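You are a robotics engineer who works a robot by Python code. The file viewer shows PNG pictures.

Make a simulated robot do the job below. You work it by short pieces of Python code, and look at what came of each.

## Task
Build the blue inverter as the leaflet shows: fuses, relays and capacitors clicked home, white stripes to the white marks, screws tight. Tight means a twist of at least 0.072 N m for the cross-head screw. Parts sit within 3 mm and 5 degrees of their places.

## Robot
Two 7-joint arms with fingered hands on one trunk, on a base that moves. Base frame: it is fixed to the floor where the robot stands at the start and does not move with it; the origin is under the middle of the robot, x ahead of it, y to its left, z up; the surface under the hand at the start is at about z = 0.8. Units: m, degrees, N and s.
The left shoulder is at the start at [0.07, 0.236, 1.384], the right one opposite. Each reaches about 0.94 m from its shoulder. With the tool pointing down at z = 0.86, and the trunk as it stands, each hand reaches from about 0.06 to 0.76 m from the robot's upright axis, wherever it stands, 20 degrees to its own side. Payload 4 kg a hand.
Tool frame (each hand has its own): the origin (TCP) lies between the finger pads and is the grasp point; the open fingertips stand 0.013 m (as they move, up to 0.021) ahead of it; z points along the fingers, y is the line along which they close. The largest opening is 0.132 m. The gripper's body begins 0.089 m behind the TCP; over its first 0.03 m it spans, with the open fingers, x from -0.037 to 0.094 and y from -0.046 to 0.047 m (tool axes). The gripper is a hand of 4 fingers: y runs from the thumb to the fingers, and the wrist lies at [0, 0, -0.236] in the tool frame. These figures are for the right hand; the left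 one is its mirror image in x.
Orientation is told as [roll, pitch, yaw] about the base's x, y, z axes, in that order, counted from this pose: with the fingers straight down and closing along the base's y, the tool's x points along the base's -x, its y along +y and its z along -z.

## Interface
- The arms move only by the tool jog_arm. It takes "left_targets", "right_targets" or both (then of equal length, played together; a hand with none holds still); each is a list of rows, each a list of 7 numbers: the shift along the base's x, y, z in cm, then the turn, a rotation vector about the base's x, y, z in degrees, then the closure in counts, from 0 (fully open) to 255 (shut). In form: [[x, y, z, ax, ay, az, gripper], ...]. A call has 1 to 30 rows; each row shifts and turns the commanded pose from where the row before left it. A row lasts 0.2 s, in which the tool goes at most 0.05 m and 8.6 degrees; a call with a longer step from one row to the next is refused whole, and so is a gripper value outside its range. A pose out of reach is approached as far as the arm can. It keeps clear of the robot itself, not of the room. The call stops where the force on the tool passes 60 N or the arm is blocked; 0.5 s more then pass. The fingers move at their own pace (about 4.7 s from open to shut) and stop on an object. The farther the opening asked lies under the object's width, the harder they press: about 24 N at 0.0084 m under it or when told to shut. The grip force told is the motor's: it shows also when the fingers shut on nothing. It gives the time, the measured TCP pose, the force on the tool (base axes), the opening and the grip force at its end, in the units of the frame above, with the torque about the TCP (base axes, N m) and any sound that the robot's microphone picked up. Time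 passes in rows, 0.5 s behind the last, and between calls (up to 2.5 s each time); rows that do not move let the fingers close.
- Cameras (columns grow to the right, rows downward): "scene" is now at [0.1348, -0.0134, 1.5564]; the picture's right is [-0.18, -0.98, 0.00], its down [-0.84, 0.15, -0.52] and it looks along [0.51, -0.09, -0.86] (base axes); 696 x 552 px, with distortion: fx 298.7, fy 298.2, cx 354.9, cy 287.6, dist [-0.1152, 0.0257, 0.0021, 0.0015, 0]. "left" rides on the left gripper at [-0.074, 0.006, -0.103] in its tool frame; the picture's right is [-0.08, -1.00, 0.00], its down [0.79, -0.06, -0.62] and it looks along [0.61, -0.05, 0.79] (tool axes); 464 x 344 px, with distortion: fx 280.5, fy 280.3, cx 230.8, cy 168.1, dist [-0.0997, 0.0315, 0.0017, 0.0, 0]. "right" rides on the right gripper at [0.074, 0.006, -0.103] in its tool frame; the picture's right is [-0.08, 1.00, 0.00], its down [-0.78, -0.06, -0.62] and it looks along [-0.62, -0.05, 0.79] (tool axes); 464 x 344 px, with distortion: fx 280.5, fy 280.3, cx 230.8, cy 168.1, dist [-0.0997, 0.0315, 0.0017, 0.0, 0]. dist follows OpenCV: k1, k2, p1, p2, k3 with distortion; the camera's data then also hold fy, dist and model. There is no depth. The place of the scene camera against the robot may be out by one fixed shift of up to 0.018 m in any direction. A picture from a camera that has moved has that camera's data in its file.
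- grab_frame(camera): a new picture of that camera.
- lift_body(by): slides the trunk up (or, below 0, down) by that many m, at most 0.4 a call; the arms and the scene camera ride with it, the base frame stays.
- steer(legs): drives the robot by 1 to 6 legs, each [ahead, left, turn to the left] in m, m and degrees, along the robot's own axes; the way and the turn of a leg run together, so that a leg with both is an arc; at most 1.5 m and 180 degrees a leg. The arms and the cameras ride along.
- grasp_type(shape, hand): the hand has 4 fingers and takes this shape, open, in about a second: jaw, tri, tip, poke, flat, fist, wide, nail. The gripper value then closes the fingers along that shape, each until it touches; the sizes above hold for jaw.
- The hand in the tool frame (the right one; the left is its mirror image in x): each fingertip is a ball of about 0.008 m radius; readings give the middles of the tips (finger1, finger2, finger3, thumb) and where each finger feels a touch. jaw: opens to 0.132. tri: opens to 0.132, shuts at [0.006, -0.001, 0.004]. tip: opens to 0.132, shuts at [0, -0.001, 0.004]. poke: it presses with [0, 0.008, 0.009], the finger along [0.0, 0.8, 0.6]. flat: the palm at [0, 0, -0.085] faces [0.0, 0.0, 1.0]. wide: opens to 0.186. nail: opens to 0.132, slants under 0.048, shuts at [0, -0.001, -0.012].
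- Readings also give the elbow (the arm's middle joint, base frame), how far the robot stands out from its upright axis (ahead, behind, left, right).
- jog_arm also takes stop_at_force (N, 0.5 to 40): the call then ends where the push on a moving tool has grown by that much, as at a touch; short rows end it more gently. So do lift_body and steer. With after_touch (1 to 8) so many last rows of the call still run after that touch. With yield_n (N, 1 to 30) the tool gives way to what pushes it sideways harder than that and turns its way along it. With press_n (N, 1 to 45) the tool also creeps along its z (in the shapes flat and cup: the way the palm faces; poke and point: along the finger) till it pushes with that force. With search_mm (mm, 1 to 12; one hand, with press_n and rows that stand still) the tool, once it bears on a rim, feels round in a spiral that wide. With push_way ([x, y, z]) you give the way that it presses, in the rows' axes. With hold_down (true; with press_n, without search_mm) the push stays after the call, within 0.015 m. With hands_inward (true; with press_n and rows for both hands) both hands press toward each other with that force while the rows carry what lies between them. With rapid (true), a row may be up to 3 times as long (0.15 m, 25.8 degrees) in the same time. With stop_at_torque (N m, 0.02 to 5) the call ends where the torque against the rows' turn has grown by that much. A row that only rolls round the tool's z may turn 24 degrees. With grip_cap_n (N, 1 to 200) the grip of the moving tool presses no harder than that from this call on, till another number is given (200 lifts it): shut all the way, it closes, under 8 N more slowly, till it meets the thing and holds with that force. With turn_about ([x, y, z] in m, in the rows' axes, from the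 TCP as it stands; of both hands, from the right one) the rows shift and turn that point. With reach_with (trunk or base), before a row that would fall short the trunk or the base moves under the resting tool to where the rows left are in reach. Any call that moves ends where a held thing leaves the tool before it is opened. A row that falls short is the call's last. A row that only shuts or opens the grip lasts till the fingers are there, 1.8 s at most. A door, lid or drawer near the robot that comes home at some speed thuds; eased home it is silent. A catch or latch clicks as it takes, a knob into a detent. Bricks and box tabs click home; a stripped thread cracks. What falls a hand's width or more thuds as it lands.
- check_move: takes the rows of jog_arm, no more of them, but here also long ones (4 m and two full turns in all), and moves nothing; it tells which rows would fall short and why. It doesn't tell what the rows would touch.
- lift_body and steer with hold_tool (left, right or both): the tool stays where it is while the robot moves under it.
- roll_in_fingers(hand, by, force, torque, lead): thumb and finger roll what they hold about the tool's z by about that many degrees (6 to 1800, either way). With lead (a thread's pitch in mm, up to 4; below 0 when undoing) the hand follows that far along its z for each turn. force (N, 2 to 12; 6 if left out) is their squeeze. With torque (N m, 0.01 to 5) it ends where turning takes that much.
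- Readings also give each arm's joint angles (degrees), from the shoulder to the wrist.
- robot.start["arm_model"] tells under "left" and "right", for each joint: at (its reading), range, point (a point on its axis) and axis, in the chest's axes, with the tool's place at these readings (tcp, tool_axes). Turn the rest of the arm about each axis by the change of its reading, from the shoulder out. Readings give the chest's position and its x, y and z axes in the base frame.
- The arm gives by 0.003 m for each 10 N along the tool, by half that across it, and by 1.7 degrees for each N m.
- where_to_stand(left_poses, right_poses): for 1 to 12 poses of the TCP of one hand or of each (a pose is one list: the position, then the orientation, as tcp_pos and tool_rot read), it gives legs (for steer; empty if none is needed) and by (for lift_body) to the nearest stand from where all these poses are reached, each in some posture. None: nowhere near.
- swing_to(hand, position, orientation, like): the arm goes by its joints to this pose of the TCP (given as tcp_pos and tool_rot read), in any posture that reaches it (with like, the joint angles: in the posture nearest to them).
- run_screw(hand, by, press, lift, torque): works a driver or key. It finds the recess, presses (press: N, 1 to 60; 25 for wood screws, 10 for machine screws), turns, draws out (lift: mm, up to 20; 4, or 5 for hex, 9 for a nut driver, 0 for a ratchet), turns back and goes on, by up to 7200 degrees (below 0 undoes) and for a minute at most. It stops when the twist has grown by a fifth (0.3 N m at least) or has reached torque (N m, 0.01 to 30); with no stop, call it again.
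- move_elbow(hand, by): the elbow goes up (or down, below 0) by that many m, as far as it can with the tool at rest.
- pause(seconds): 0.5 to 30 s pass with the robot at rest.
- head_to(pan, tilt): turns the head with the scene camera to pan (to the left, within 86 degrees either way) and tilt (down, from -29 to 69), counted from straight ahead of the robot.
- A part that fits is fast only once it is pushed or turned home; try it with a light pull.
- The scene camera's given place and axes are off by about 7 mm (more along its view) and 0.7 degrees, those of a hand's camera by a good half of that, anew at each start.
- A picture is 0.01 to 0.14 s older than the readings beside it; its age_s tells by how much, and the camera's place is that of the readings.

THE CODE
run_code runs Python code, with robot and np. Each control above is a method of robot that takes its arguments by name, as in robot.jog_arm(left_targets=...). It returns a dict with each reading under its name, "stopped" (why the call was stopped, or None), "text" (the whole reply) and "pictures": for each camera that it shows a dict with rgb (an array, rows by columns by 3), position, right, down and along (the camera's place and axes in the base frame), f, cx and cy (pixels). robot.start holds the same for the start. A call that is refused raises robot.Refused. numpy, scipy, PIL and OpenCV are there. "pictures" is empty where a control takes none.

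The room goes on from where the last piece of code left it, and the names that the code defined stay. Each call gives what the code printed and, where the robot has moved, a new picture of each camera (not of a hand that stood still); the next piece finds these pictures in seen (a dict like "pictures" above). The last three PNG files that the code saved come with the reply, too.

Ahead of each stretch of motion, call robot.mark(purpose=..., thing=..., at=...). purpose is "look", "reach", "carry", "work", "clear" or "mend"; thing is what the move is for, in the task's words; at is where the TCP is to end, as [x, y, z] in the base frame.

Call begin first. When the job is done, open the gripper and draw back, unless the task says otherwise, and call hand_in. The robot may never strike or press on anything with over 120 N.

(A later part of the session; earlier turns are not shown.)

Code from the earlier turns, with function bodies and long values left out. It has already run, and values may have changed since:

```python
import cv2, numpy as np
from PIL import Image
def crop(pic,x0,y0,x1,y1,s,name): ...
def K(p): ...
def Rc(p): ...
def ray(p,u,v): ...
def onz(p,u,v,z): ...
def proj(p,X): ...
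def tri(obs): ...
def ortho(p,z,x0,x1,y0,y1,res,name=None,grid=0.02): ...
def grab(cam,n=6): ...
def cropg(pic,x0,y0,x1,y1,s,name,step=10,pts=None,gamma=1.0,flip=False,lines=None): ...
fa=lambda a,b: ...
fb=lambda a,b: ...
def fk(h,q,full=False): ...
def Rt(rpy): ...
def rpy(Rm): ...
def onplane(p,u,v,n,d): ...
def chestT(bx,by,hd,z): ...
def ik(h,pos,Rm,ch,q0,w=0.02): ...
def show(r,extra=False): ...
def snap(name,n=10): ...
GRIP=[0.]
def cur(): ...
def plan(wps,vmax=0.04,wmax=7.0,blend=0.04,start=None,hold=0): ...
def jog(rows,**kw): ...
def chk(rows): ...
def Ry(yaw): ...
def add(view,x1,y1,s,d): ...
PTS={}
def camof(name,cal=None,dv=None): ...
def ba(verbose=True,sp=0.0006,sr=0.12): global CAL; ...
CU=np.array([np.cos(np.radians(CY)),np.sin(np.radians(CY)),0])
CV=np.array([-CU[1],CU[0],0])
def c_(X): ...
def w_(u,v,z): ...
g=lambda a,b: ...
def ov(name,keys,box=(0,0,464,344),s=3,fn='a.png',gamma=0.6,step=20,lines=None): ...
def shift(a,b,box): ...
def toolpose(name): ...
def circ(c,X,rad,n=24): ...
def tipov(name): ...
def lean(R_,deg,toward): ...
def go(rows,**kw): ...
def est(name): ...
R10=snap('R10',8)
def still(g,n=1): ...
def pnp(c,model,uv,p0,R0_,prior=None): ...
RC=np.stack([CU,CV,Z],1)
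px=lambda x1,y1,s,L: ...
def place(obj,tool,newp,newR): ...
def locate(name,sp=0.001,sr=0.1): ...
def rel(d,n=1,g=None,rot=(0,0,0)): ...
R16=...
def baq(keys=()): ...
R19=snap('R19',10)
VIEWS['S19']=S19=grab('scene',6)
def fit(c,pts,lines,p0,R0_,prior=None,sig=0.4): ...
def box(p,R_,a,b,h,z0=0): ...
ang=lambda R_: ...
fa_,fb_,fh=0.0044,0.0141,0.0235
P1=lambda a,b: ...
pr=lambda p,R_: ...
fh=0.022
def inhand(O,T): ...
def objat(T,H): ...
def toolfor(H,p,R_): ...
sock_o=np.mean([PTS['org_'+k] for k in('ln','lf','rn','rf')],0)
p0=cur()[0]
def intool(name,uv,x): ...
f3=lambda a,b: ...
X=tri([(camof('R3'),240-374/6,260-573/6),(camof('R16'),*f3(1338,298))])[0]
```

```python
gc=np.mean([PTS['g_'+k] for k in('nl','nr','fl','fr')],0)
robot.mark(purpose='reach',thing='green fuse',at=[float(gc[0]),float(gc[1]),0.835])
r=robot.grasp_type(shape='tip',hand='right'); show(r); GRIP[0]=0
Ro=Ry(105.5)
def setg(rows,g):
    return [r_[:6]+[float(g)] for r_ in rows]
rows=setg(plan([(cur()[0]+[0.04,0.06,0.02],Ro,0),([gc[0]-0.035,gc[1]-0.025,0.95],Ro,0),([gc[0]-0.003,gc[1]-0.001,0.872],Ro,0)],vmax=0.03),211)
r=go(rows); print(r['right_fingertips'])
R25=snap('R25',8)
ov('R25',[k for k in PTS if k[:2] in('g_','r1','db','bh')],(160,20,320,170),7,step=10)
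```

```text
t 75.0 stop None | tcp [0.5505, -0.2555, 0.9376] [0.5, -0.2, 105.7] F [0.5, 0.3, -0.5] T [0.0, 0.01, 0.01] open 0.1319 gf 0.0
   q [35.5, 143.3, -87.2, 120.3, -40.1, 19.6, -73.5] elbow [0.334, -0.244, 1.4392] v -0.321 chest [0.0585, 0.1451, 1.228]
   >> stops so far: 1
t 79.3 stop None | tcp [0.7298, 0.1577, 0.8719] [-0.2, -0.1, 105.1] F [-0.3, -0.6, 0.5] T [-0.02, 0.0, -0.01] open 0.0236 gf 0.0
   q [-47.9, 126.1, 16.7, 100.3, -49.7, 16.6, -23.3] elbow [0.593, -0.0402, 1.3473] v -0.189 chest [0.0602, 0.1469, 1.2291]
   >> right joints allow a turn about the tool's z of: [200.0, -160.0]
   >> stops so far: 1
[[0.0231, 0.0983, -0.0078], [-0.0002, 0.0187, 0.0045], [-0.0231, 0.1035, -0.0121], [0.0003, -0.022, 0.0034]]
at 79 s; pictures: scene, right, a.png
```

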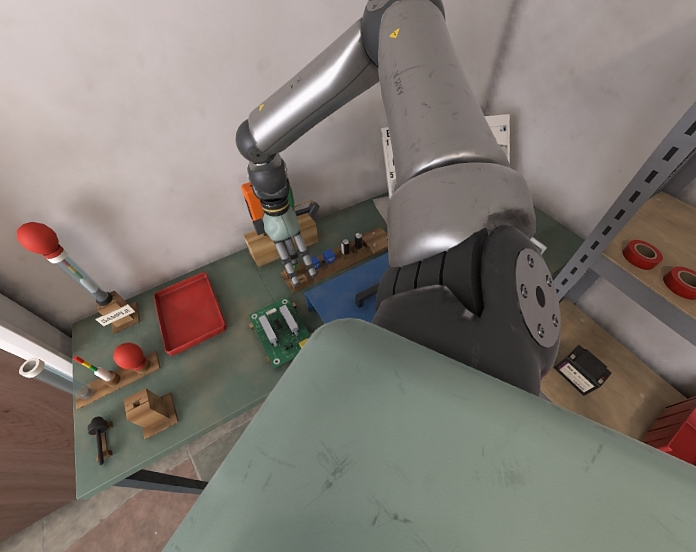

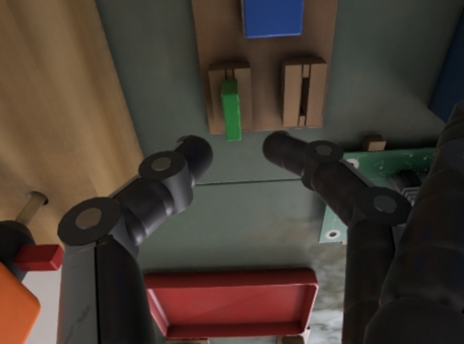

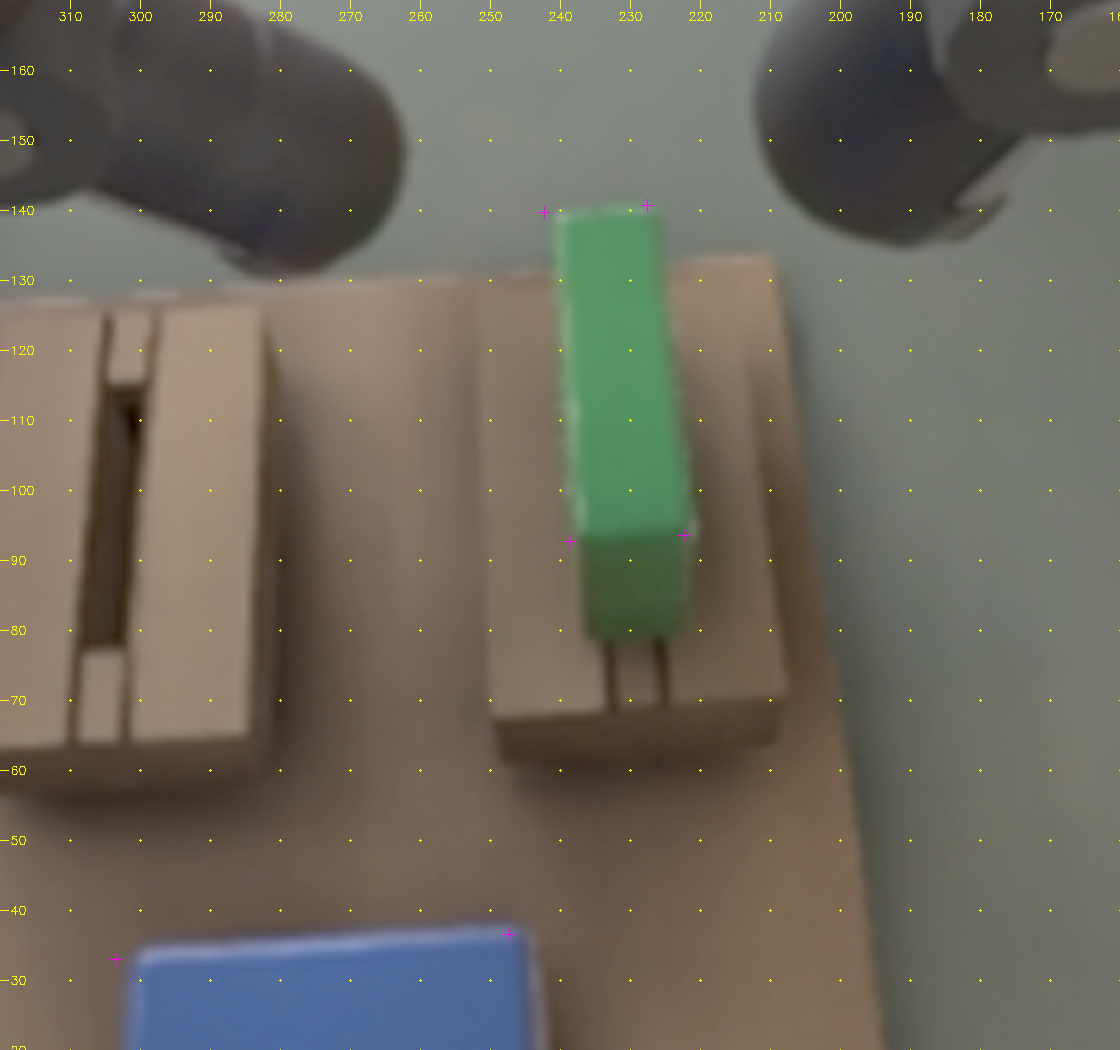

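```python
add('R25',320,170,7,dict(g_nl=(554,209),g_fl=(661,203),g_fr=(698,529),g_nr=(577,537),r1_nl=(133,949),r1_fl=(529,924)))
T=locate('R25')
tg=np.array([gc[0],gc[1],0.8358])+0.0006*CU
r=go(plan([(tg+[0,0,0.018],Ro,211),(tg,Ro,211)],vmax=0.014,start=T))
R26=snap('R26',6)
a=cropg(R26,190,80,290,200,6,None,10,gamma=0.6,flip=True)
if not r['stopped'] and 'right_touch' not in r:
    r=jog(still(255),grip_cap_n=10); print(r['right_fingertips'])
    sock_g=np.mean([PTS['grn_'+k] for k in('ln','lf','rn','rf')],0)
    robot.mark(purpose='carry',thing='green fuse',at=[float(sock_g[0]),float(sock_g[1]),0.851])
    r=go(rel([0,0,0.004])+rel([0,0,0.016],2)+rel(w_(-0.005,0,0.04),3)); print(r['right_fingertips'])
    R27=snap('R27',10)
    Image.fromarray(a).save('a.png')
    ov('R27',[],(190,80,290,200),10,'b.png',step=10)
```

```text
R25 located [-0.8 -0.8  0.5] [-0.    0.01 -0.  ] rms 0.37 vs tcp reading [1.1 1.  0.2]
t 80.8 stop None | tcp [0.7349, 0.1564, 0.8336] [0.0, 0.0, 105.7] F [-0.2, -0.4, -0.1] T [0.0, 0.01, -0.01] open 0.0236 gf 0.0
   q [-54.2, 126.7, 17.4, 97.7, -45.4, 14.9, -23.7] elbow [0.6006, -0.0311, 1.3301] v -0.182 chest [0.0602, 0.1469, 1.2291]
   >> right joints allow a turn about the tool's z of: [200.0, -160.0]
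   >> stops so far: 1
t 82.5 stop None | tcp [0.7348, 0.1563, 0.8336] [0.0, 0.0, 105.7] F [-1.3, 0.0, 0.3] T [-0.03, -0.02, -0.01] open 0.0064 gf 9.4
   q [-54.2, 126.7, 17.3, 97.7, -45.4, 14.9, -23.7] elbow [0.6006, -0.0311, 1.3301] v -0.182 chest [0.0602, 0.1469, 1.2291]
   >> right_mean force: [-0.11, -0.26, 0.08]
   >> right_touch: [-, [0.0001, 0.0035, 0.0048], -, [0.0, -0.0055, 0.0029]]
   >> right joints allow a turn about the tool's z of: [200.0, -160.0]
   >> stops so far: 1
[[0.0224, 0.0913, -0.0027], [0.0007, 0.0093, 0.0054], [-0.023, 0.0939, -0.0055], [-0.0002, -0.0117, 0.0031]]
t 84.2 stop None | tcp [0.7291, 0.1536, 0.8941] [0.2, 0.3, 105.8] F [0.8, 0.2, -0.1] T [0.01, 0.01, -0.02] open 0.0063 gf 10.2
   q [-43.6, 126.3, 15.3, 101.5, -52.1, 18.4, -24.0] elbow [0.5839, -0.0454, 1.3614] v -0.192 chest [0.06, 0.1469, 1.229]
   >> right_touch: [-, [-0.0006, 0.0036, 0.0031], -, [-0.0003, -0.0048, 0.0037]]
   >> right joints allow a turn about the tool's z of: [200.0, -160.0]
   >> stops so far: 1
[[0.0231, 0.08, 0.0026], [0.0007, 0.0093, 0.0054], [-0.0233, 0.084, 0.0018], [-0.0002, -0.0117, 0.0031]]
at 84 s; pictures: scene, right, a.png, b.png
```

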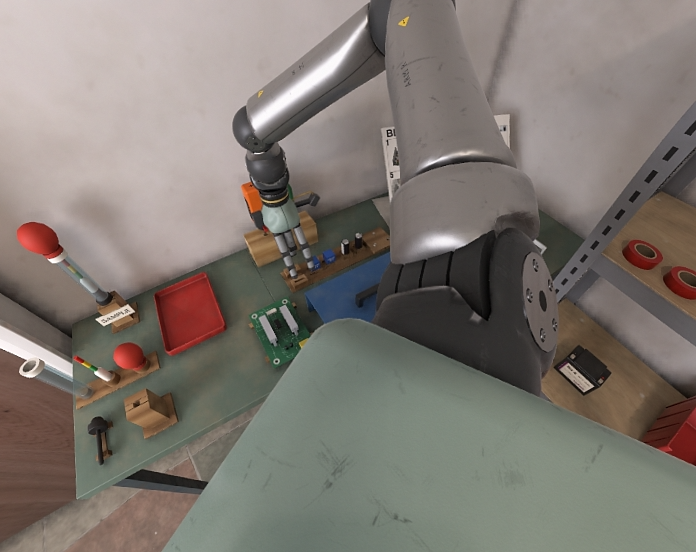

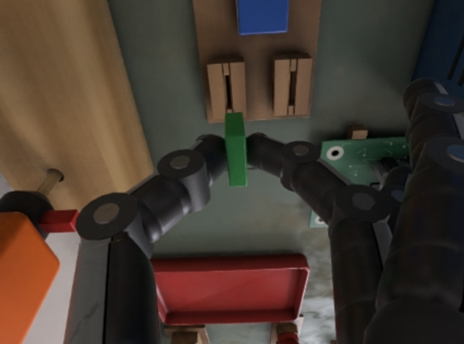

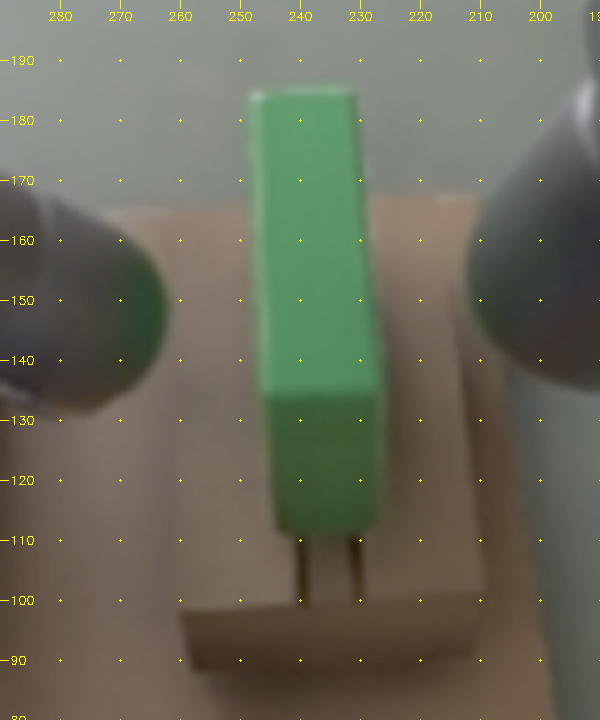

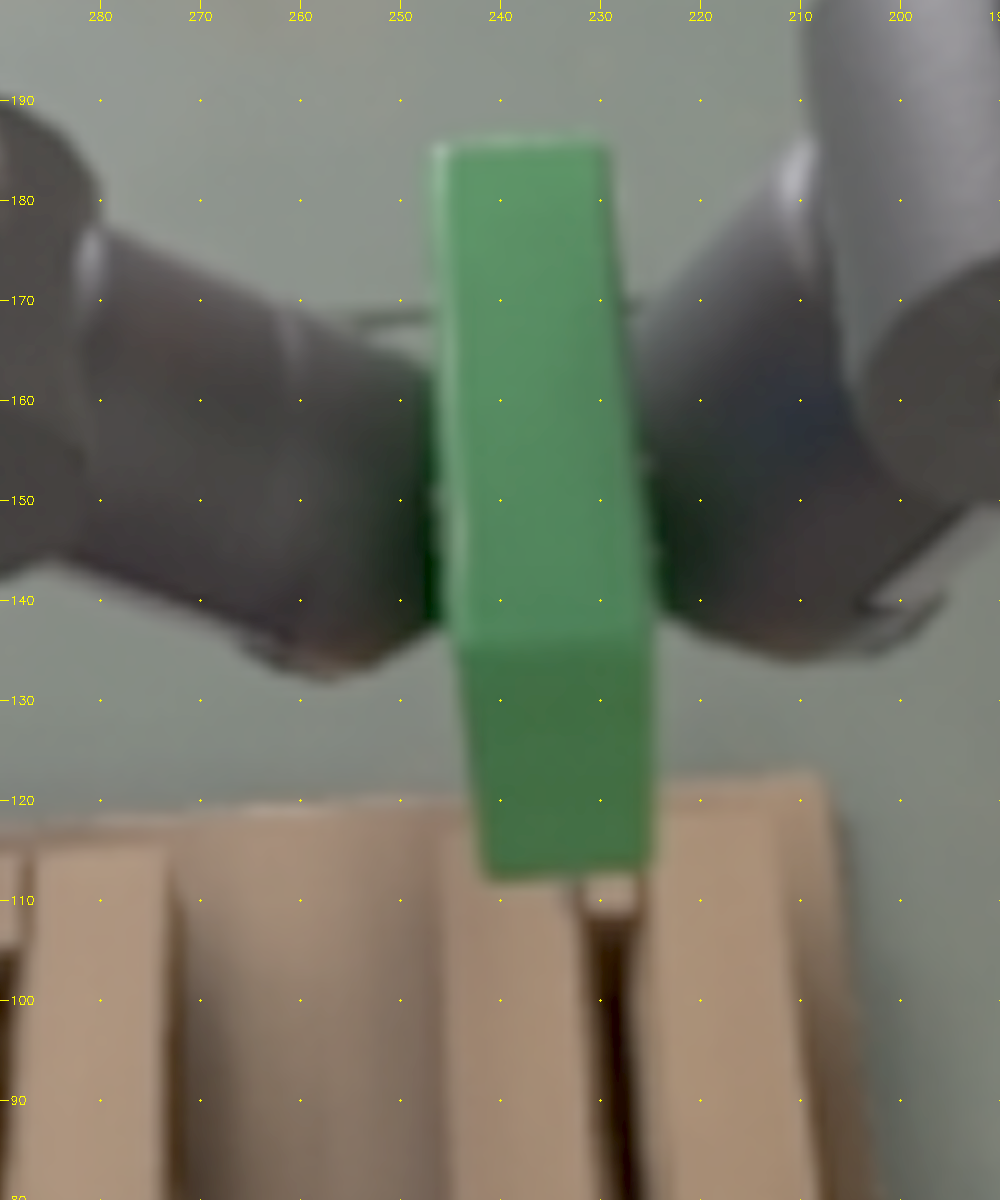

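```python
add('R26',290,200,6,dict(g_nl=(247,92),g_fl=(356,86),g_fr=(385,387),g_nr=(260,396)))
T26=locate('R26'); gp=T26[1].T@(gc-[0,0,0.008]-T26[0]); print(gp)
T=toolpose('R27'); c=camof('R27')
pr=lambda p,R_:((T[1].T@(p+R_@[0,0,fh-0.008]-T[0])-gp)/[0.0005,0.01,0.0007])
O=fit(c,[((-fa_,fb_,fh),P1(428,141)),((fa_,fb_,fh),P1(608,132)),((fa_,-fb_,fh),P1(659,633)),((-fa_,-fb_,fh),P1(450,647)),((-fa_,-fb_,0),P1(480,886)),((fa_,-fb_,0),P1(657,872))],[],T[0]-[0,0,0.02],RC,pr)
H=inhand(O,T); print(H[0],ang(O[1]))
b=toolfor(H,sock_g+[0,0,0.028],RC); print(b[0],rpy(b[1]))
st=est('R27')
rows=plan([(st[0]+[-0.015,-0.012,0.06],None,255),(b[0]*[1,1,0]+[0,0,0.965],b[1],255),(*b,255)],vmax=0.035,blend=0.03,start=st)
r=go(rows)
R28=snap('R28',10); print(r['right_fingertips'])
ov('R28',[k for k in PTS if k[:3] in('org','grn','rsn','rsf')],(140,20,300,200),6,'a.png',step=10,lines=box(*objat(toolpose('R28'),H),fa_,fb_,fh))
```

```text
R26 located [-0.3  0.7  1. ] [0.04 0.01 0.02] rms 0.49 vs tcp reading [-0.1 -0.3  3.7]
[-0.0023  0.0009  0.0076]
fit res [ 0.  -0.6 -0.1 -0.3  0.1  0.1 -0.1  0.   0.2  0.5 -0.1  0.4  0.3 -0.  -0.7] sd mm [0.2 0.3 0.4] deg [0.5 0.5 0.4]
[-0.002  -0.0003  0.0203] [ 0.26 -0.97 -0.07]
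[ 0.5146 -0.2621  0.8755] [  1.0917   0.4827 105.8259]
t 88.7 stop None | tcp [0.5139, -0.2615, 0.8758] [0.6, 0.4, 105.8] F [0.6, 0.3, 0.0] T [0.02, -0.03, 0.0] open 0.0063 gf 10.0
   q [68.7, 142.7, -99.0, 119.9, -63.2, 3.7, -84.0] elbow [0.2691, -0.3119, 1.3179] v -0.370 chest [0.0583, 0.1438, 1.2281]
   >> right_touch: [-, [0.0001, 0.0034, 0.0042], -, [0.0005, -0.0052, 0.003]]
   >> right joints allow a turn about the tool's z of: [260.0, -90.0]
   >> stops so far: 1
[[0.0233, 0.0796, 0.0043], [0.0007, 0.0093, 0.0054], [-0.0233, 0.084, 0.0018], [-0.0002, -0.0117, 0.0031]]
at 89 s; pictures: scene, right, a.png
```

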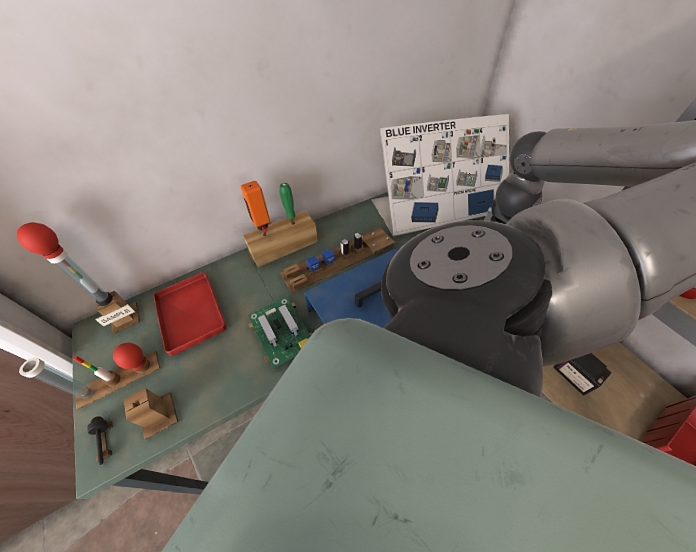

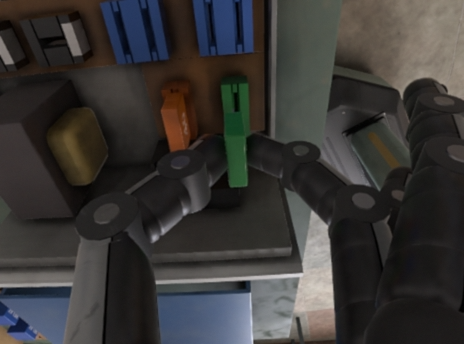

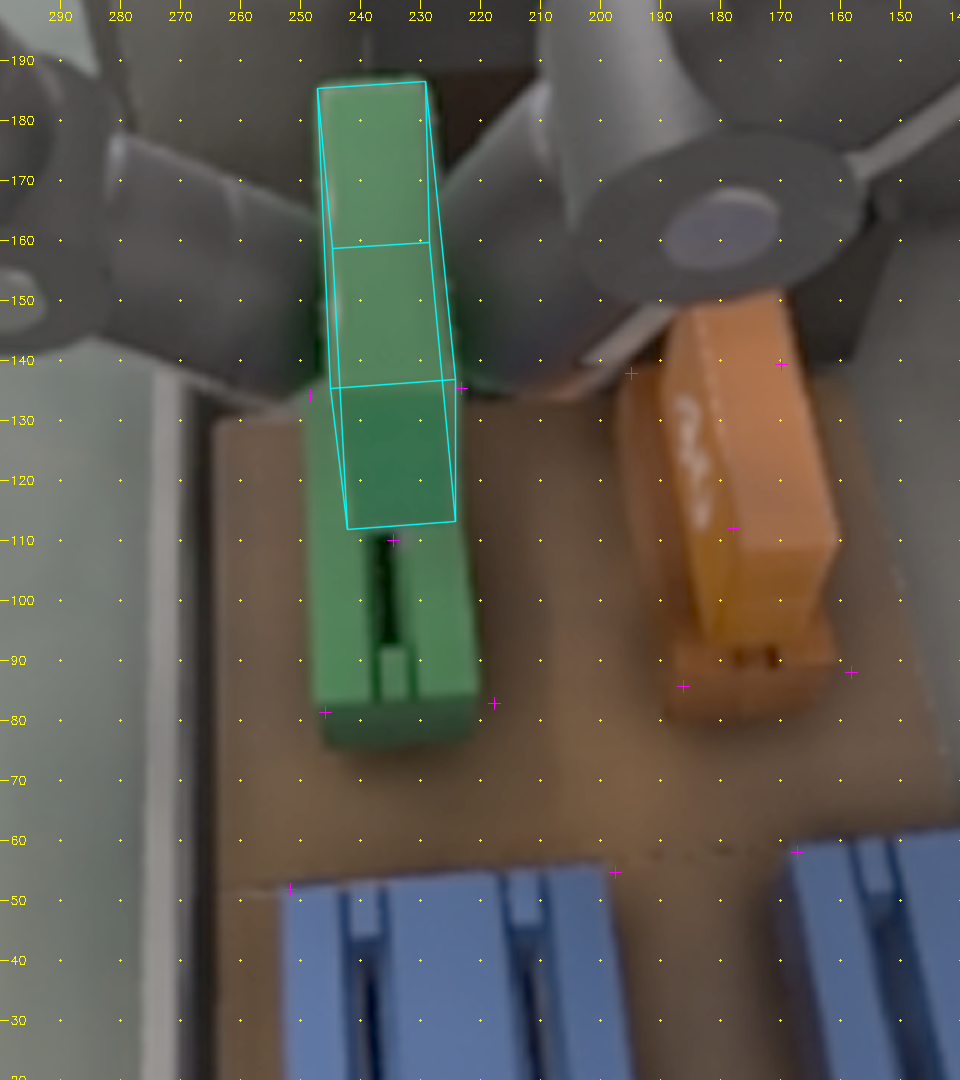

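```python
add('R28',300,200,6,dict(grn_rn=(314,703),grn_rf=(481,692),rsn_ln=(278,886),rsn_lf=(604,863),rsf_ln=(785,845),org_rf=(837,660),org_rn=(671,675)))
T=locate('R28'); O=objat(T,H); print(c_(O[0]-sock_g),ang(O[1]),'seated z',T[0][2]-(O[0][2]-sock_g[2]))
d=(sock_g-O[0])*[1,1,0]+0.0005*CV
h=O[0][2]-sock_g[2]
r=go(rel(d+[0,0,-(h-0.014)],3)+rel([0,0,-0.014],7),stop_at_force=2.5)
R29=snap('R29',8); print(r['right_fingertips'],toolpose('R29')[0])
ov('R29',[k for k in PTS if k[:3] in('org','grn','rsn','rsf')],(140,30,300,200),6,'a.png',step=10,lines=box(*objat(toolpose('R29'),H),fa_,fb_,fh))
```

```text
R28 located [ 1.1 -0.4 -0.5] [-0.03 -0.02 -0.06] rms 0.35 vs tcp reading [1.6 0.  0.3]
[0.0011 0.0004 0.0285] [ 0.11 -0.49 -0.05] seated z 0.8475223491939152
t 90.8 stop stopped in row 8 (right hand): the force on the tool changed by as much as was asked; the commanded pose now lies on the row's line, as far along as the tool got | tcp [0.5116, -0.2632, 0.8555] [0.6, 0.4, 105.8] F [-1.0, 0.8, -0.8] T [0.0, 0.02, 0.01] open 0.0071 gf 10.1
   q [70.5, 141.5, -103.0, 118.8, -61.4, 1.4, -84.8] elbow [0.273, -0.3124, 1.3041] v -0.371 chest [0.0582, 0.1436, 1.2283]
   >> right_touch: [-, [0.0002, 0.0047, 0.0039], -, [0.0005, -0.0042, 0.0034]]
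   >> right joints allow a turn about the tool's z of: [260.0, -90.0]
   >> stops so far: 1
   >> stopped in row 8 (right hand): the force on the tool changed by as much as was asked; the commanded pose now lies on the row's line, as far along as the tool got
[[0.0241, 0.078, 0.0023], [0.0, 0.0099, 0.0059], [-0.0233, 0.084, 0.0018], [0.0, -0.0109, 0.0019]] [ 0.5133 -0.2626  0.8564]
at 91 s; pictures: scene, right, a.png
```

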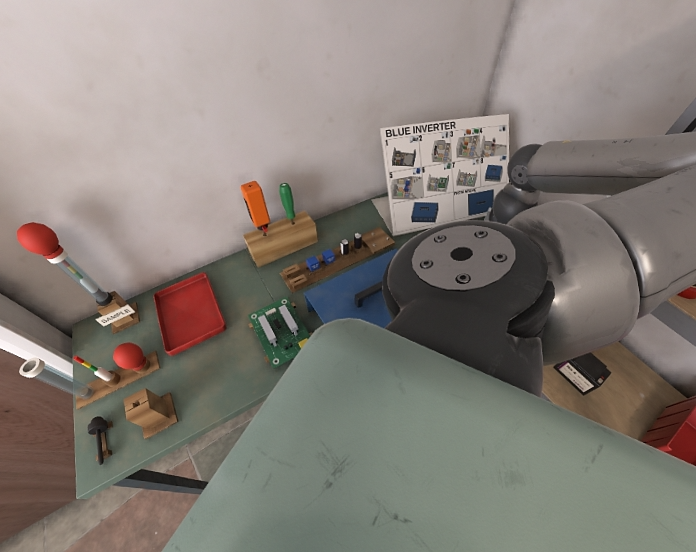

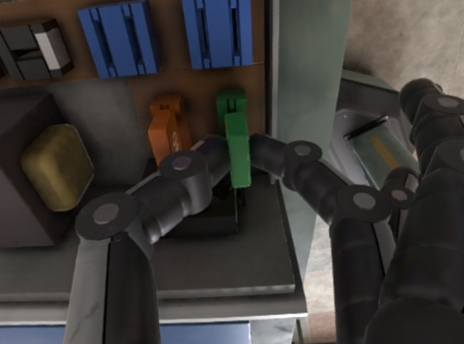

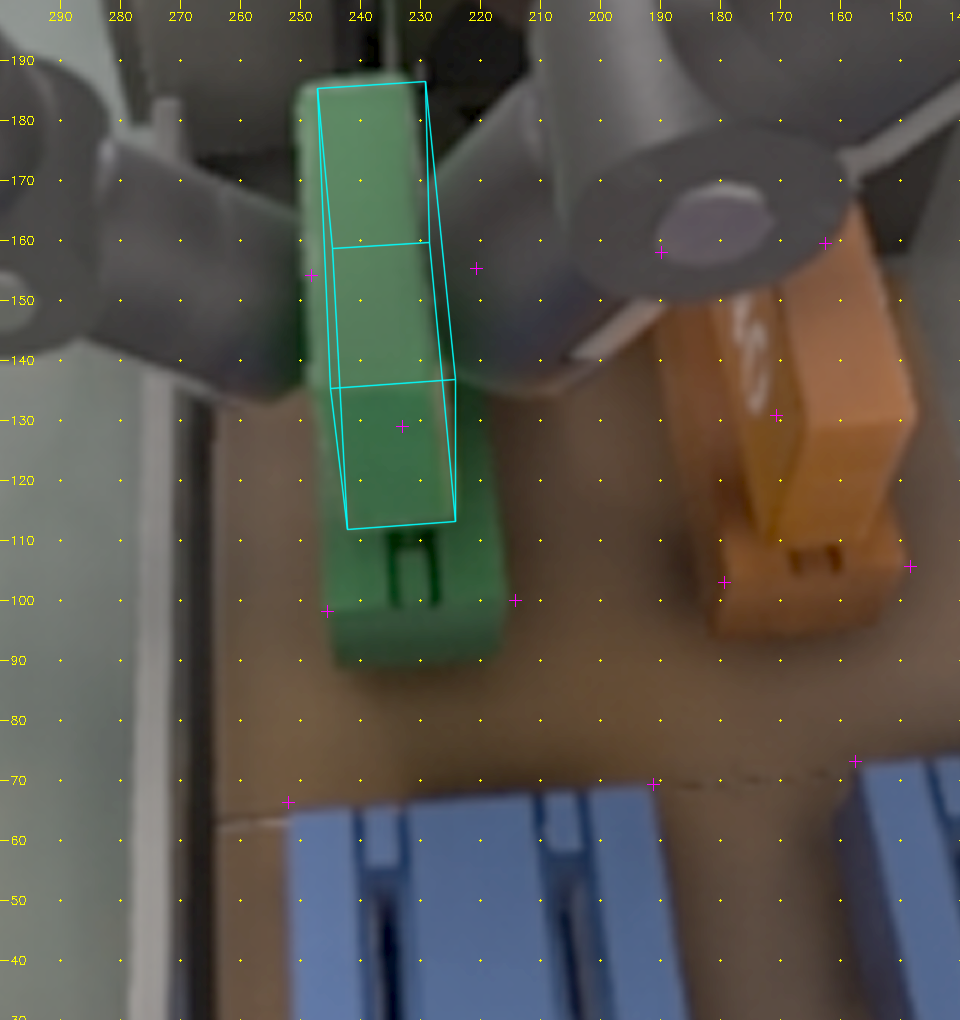

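```python
robot.mark(purpose='work',thing='green fuse',at=[float(T[0][0]),float(T[0][1]),0.847])
r=jog(still(255,8),press_n=18,search_mm=2,push_way=[0,0,-1])
R30=snap('R30',8); print(r['right_fingertips'],toolpose('R30')[0])
ov('R30',[k for k in PTS if k[:3] in('org','grn','rsn','rsf')],(140,30,300,210),6,'a.png',step=10,lines=box(sock_g,RC,fa_,fb_,fh))
```

```text
t 98.3 stop stopped in row 8 (right hand): it sank and bears again, or is held from two sides; the commanded pose is now the measured one | tcp [0.5131, -0.2633, 0.8421] [0.4, 0.6, 105.8] F [-1.6, 1.3, 5.8] T [0.0, -0.01, -0.04] open 0.0086 gf 10.2
   q [70.6, 140.3, -105.5, 118.0, -58.9, 0.2, -85.0] elbow [0.2783, -0.3137, 1.3037] v -0.374 chest [0.0569, 0.1442, 1.2269]
   >> right_mean force: [0.15, 0.26, 7.33]
   >> right_touch: [-, [0.0001, 0.0043, 0.0046], -, [-0.0002, -0.0042, 0.0028]]
   >> right joints allow a turn about the tool's z of: [260.0, -90.0]
   >> the right tool went since the first touch: [0.0013, -0.0005, -0.0096]
   >> heard: snap
   >> stops so far: 1
   >> stopped in row 8 (right hand): it sank and bears again, or is held from two sides; the commanded pose is now the measured one
[[0.0239, 0.0782, 0.0039], [0.0003, 0.0094, 0.0043], [-0.0233, 0.084, 0.0018], [-0.0001, -0.0119, 0.0035]] [ 0.5139 -0.2621  0.8429]
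at 98 s; pictures: scene, right, a.png
```

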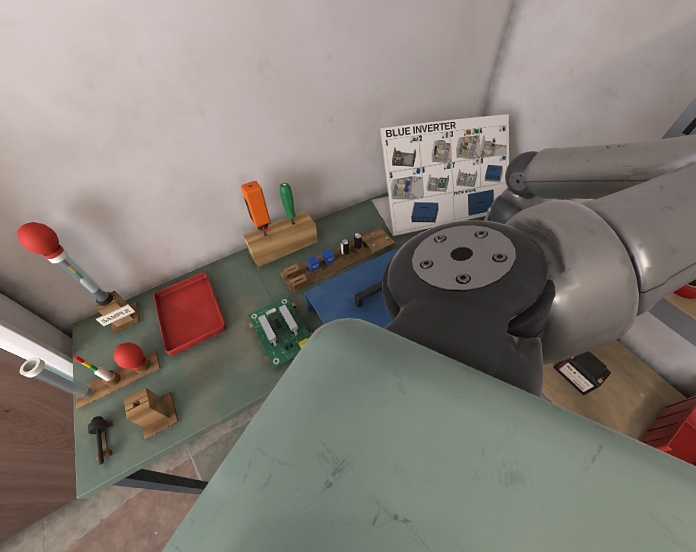

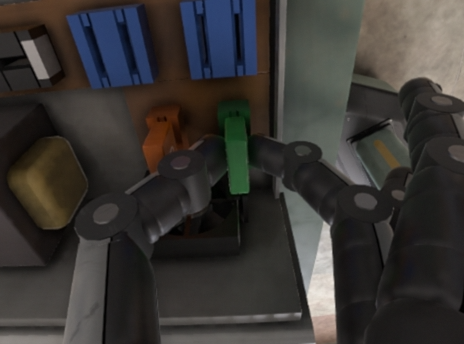

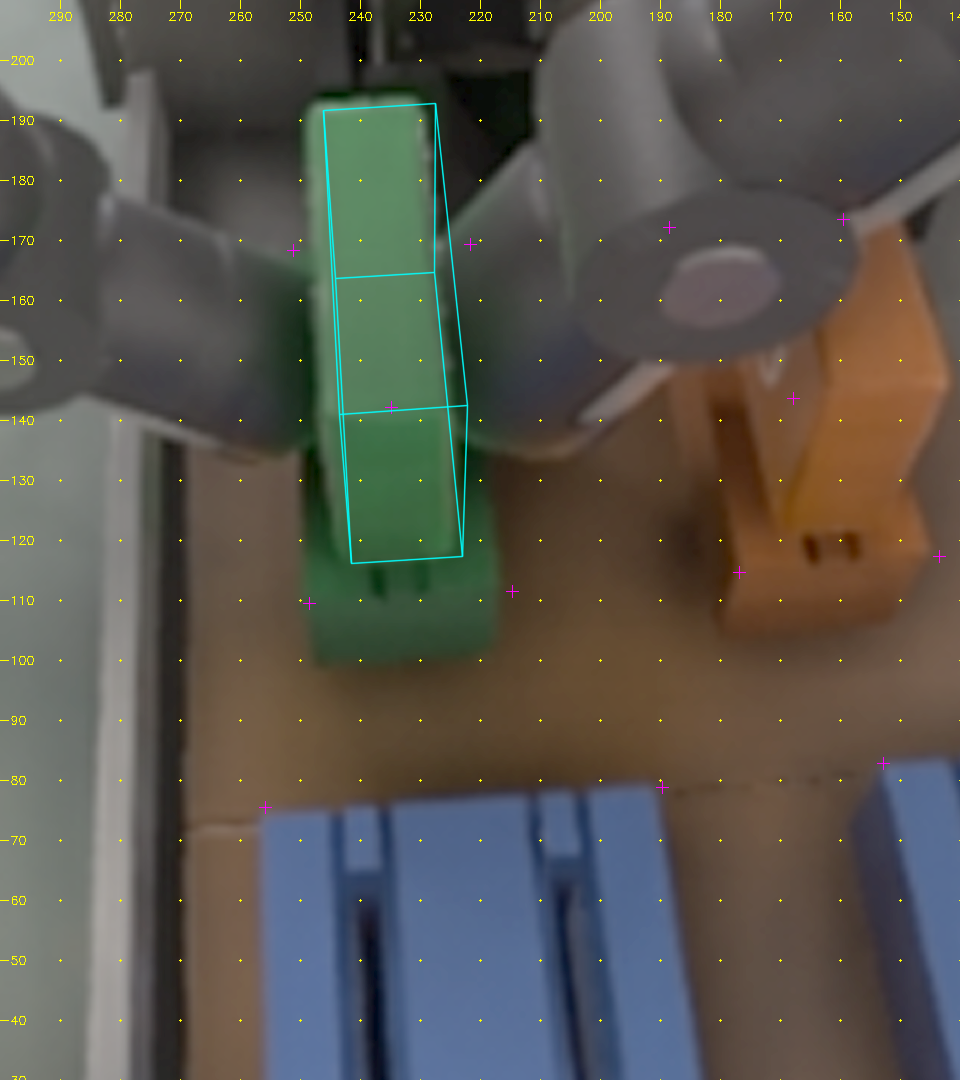

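```python
r=jog(rel([0,0,0.0065],3)+still(255,2))
if r['right_mean force'][2]<-0.8 and 'heard' not in r:
    robot.mark(purpose='clear',thing='green fuse',at=[0.515,-0.265,0.94])
    r=jog(rel(w_(-0.0015,0,0),1,226)+still(226,1)); print(r['right_fingertips'])
    if r['right_grip_force']<0.5:
        p0=cur()[0]
        r=go(plan([(p0+[0,0,0.03],None,226),(p0+w_(0.01,0,0.09),Ry(105.5),200)],vmax=0.025))
        R31=snap('R31',8)
        ov('R31',[k for k in PTS if k[:3] in('org','grn','rsn','rsf')],(150,0,300,140),8,'a.png',step=10,lines=box(sock_o,RC,fa_,fb_,fh)+box(sock_g,RC,fa_,fb_,fh))
```

```text
t 99.4 stop None | tcp [0.5139, -0.2632, 0.845] [0.5, 0.4, 105.8] F [-2.1, 2.4, -6.6] T [0.02, 0.01, -0.01] open 0.0068 gf 9.9
   q [70.2, 140.4, -104.8, 118.2, -59.2, 0.7, -84.8] elbow [0.2766, -0.3156, 1.3041] v -0.375 chest [0.0573, 0.1446, 1.2287]
   >> right_mean force: [-1.65, 2.11, -7.02]
   >> right_touch: [-, [0.0005, 0.0042, 0.0052], -, [0.0006, -0.0042, 0.003]]
   >> right joints allow a turn about the tool's z of: [260.0, -90.0]
   >> stops so far: 1
t 100.3 stop None | tcp [0.5134, -0.2636, 0.8459] [0.3, 0.6, 105.8] F [0.7, 0.7, 1.2] T [-0.01, 0.0, -0.02] open 0.0092 gf 0.1
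   q [70.1, 140.8, -104.7, 118.3, -59.1, 0.7, -85.0] elbow [0.276, -0.311, 1.3057] v -0.371 chest [0.0571, 0.1447, 1.2289]
   >> right joints allow a turn about the tool's z of: [260.0, -90.0]
   >> stops so far: 1
[[0.0232, 0.0788, 0.0041], [0.0012, 0.0117, 0.0038], [-0.0233, 0.084, 0.0018], [0.0007, -0.0135, 0.0029]]
t 102.0 stop None | tcp [0.5228, -0.2615, 0.937] [0.2, -0.3, 105.2] F [0.1, -0.1, -0.5] T [-0.02, 0.03, -0.01] open 0.0285 gf 0.0
   q [63.6, 145.9, -88.1, 121.2, -67.4, 11.9, -82.3] elbow [0.2612, -0.3014, 1.3488] v -0.358 chest [0.057, 0.1448, 1.2291]
   >> right joints allow a turn about the tool's z of: [250.0, -90.0]
   >> stops so far: 1
at 102 s; pictures: scene, right, a.png
```

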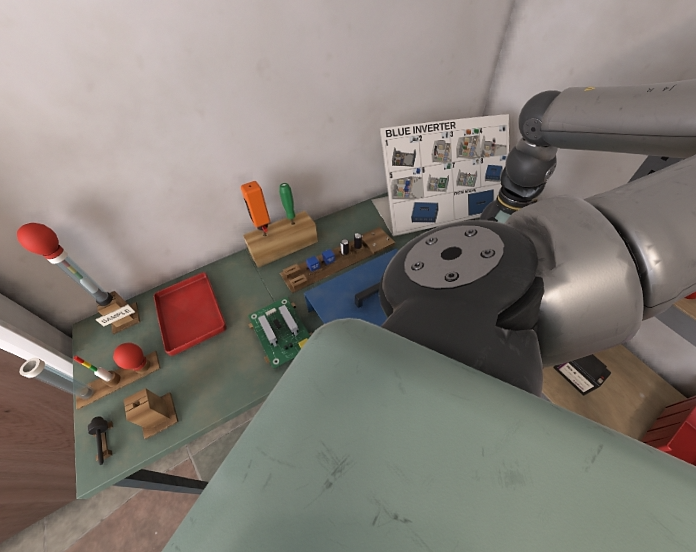

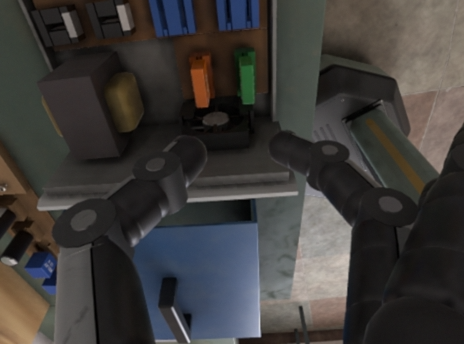

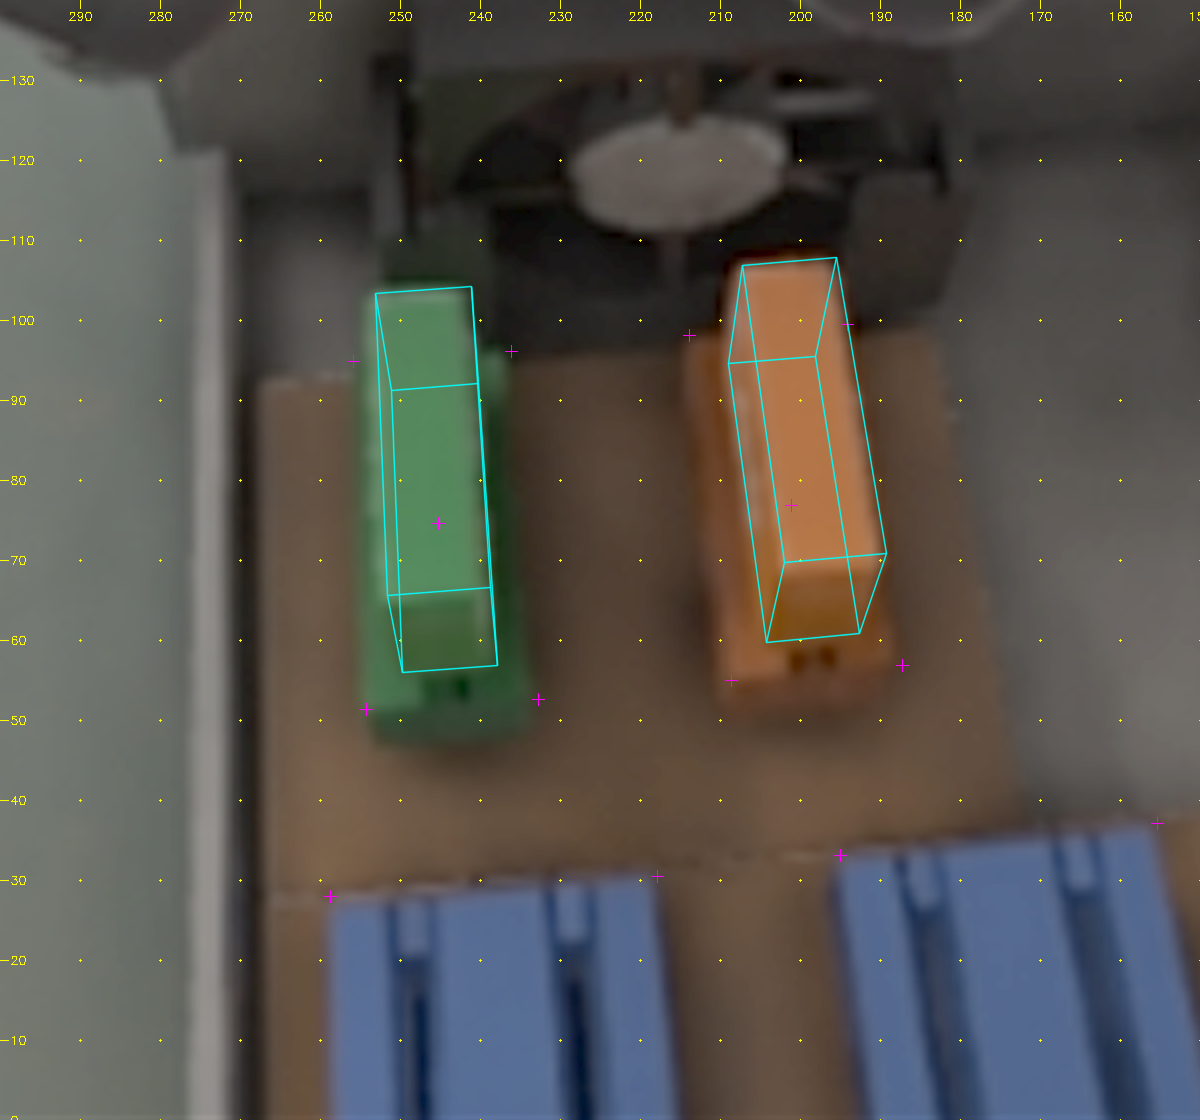

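```python
k2=PTS['cap2'].copy()
robot.mark(purpose='reach',thing='capacitor',at=[float(k2[0]),float(k2[1]),0.852])
rows=plan([([0.58,-0.205,0.962],Ry(60),170),([0.74,-0.06,0.955],Ry(-50),170),([k2[0],k2[1],0.895],Ry(-74.5),185)],vmax=0.03,wmax=8.2); chk(rows)
r=go(rows)
if not r['stopped']:
    print(r['right_fingertips'])
    R32=snap('R32',10)
    ov('R32',[k for k in PTS if k[:2] in('ca','r1','r2','db','sc','bl')],(0,0,464,344),3,'a.png')
    ov('R32',[],(170,40,300,230),6,'b.png',step=10)
```

```text
24 rows: every row is in reach
right fingertips at the last pose, as now bent (base frame): [[0.855, 0.012, 0.905], [0.785, -0.032, 0.89], [0.865, -0.033, 0.903], [0.741, -0.044, 0.891]]
t 107.4 stop None | tcp [0.7633, -0.0369, 0.8942] [-0.2, 0.2, -74.3] F [0.2, -1.1, 0.3] T [-0.04, -0.05, -0.01] open 0.0356 gf 0.1
   q [-3.8, 104.1, -17.2, 93.3, -68.1, 13.0, 123.4] elbow [0.5389, -0.19, 1.3043] v -0.321 chest [0.06, 0.1449, 1.2287]
   >> right joints allow a turn about the tool's z of: [50.0, -330.0]
   >> stops so far: 1
[[0.0227, 0.0966, -0.008], [-0.0009, 0.026, 0.0056], [-0.0227, 0.1029, -0.0117], [-0.0003, -0.0283, 0.0037]]
at 107 s; pictures: scene, right, a.png, b.png
```

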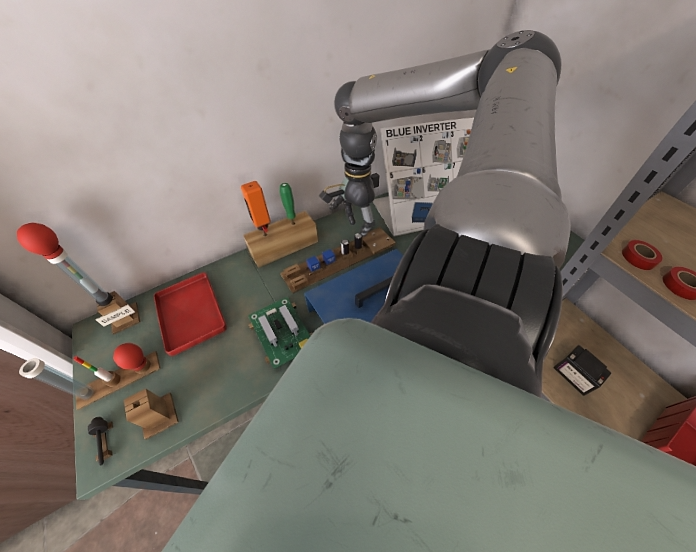

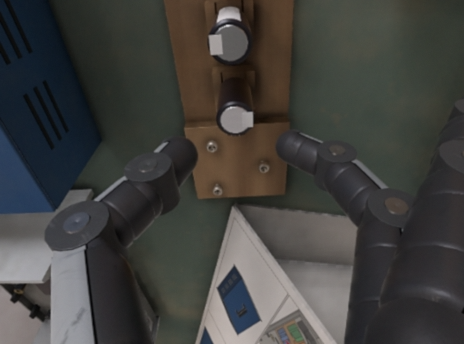

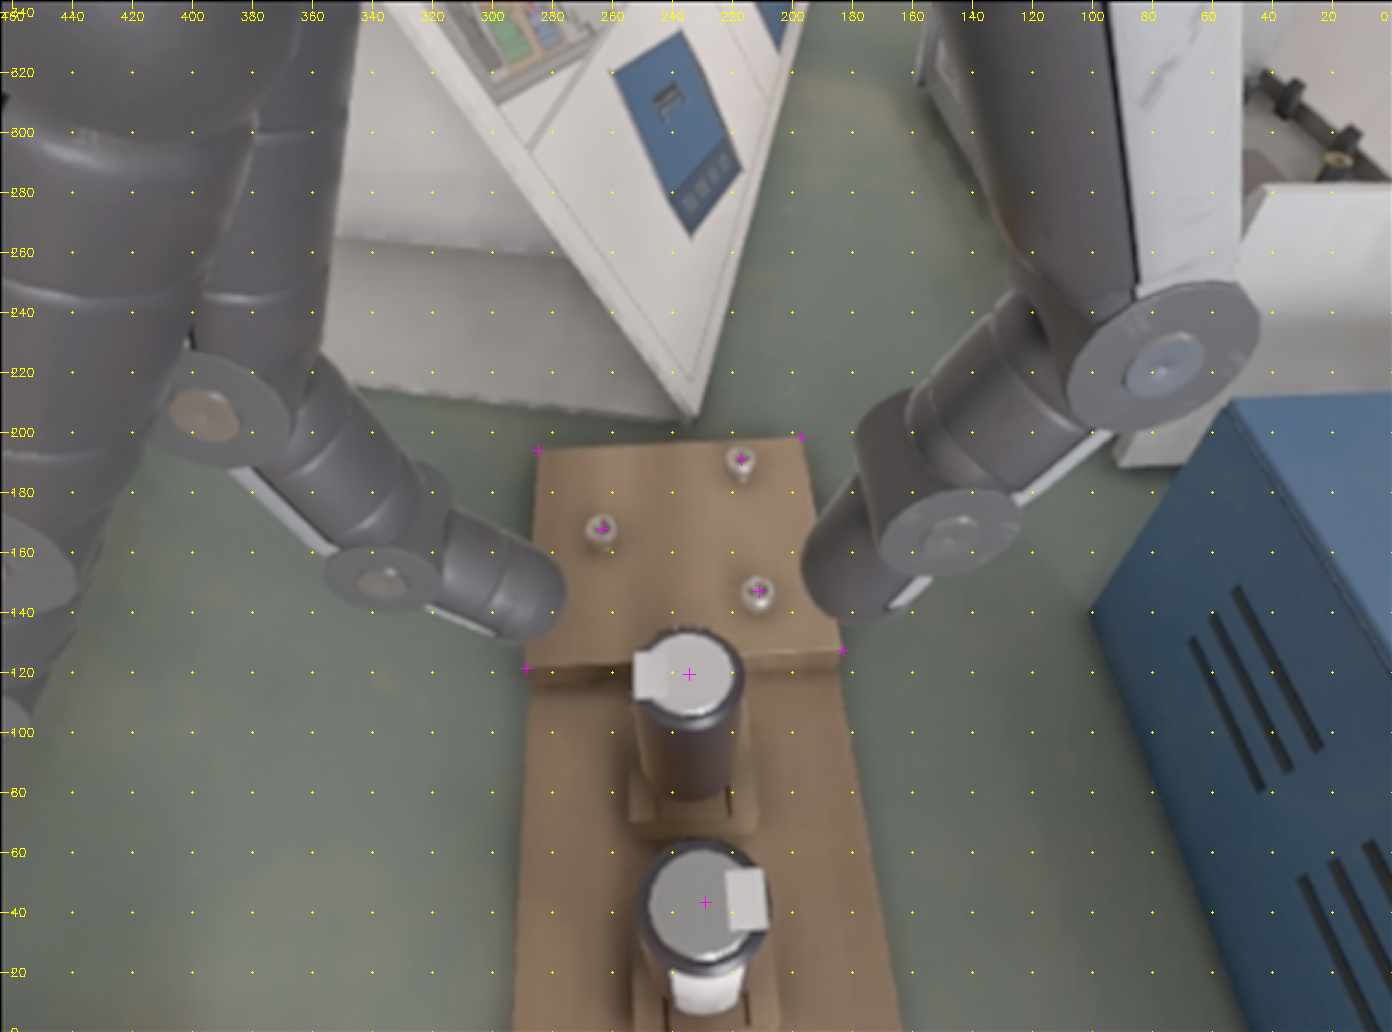

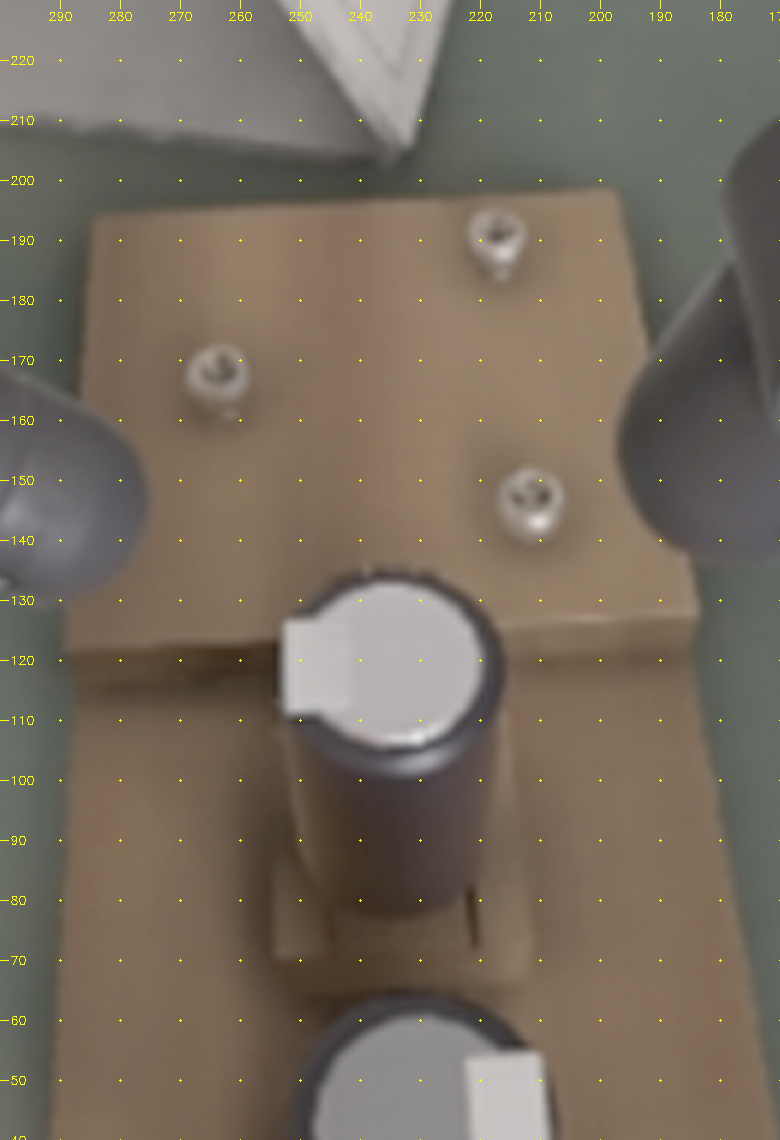

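```python
add('R32',300,230,6,dict(cap2=(392,664),scr1=(531,497),scr2=(219,370),scr3=(497,233),blk_fl=(62,653),blk_nl=(700,613),blk_nr=(618,188),blk_fr=(92,215)))
add('R32',464,344,3,dict(cap1=(705,905)))
baq(['cap','scr'])
T=toolpose('R32'); k2=PTS['cap2'].copy(); c=camof('R32')
print('socket top',c_(onplane(c,*px(300,230,6,[(400,953)])[0],CV,k2@CV+0.012)),'tab',[c_(onz(c,*uv,k2[2])-k2) for uv in px(300,230,6,[(282,620),(282,713),(507,662)])])
Rk=Ry(-74.5); tg=np.array([k2[0],k2[1],0.8488])
r=go(plan([(tg+[0,0,0.022],Rk,185),(tg,Rk,190)],vmax=0.014,start=T))
R33=snap('R33',6)
ov('R33',['cap2','cap1','scr1','scr2','scr3'],(180,70,300,250),6,'a.png',step=10)
```

```text
CAL mm [-2.6938 -0.4185 -1.173 ] +- [0.474  1.4676 1.8033] deg [-0.3557  0.1007 -0.0202] +- [0.083  0.088  0.0886]
cap2 [ 0.7639 -0.0384  0.8562] [ 0.7258 -0.2411  0.8562]
scr1 [ 0.7557 -0.0851  0.8189] [ 0.7055 -0.2839  0.8189]
scr2 [ 0.8004 -0.0969  0.8193] [ 0.7454 -0.3073  0.8193]
scr3 [ 0.7677 -0.1295  0.8191] [ 0.7052 -0.33    0.8191]
cap1 [0.7527 0.0023 0.8564] [ 0.7259 -0.199   0.8564]
socket top [ 0.7262 -0.2291  0.8105] tab [array([ 0.0102, -0.0055,  0.    ]), array([0.0105, 0.0044, 0.    ]), array([-0.0109,  0.0006,  0.    ])]
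t 109.1 stop None | tcp [0.7638, -0.0387, 0.849] [-0.2, 0.1, -74.3] F [0.6, -1.0, 0.5] T [0.01, 0.02, 0.01] open 0.0334 gf 0.1
   q [-10.6, 99.1, -12.8, 90.7, -66.3, 8.7, 121.6] elbow [0.5451, -0.1915, 1.27] v -0.324 chest [0.0599, 0.145, 1.2287]
   >> right joints allow a turn about the tool's z of: [50.0, -340.0]
   >> stops so far: 1
at 109 s; pictures: scene, right, a.png
```

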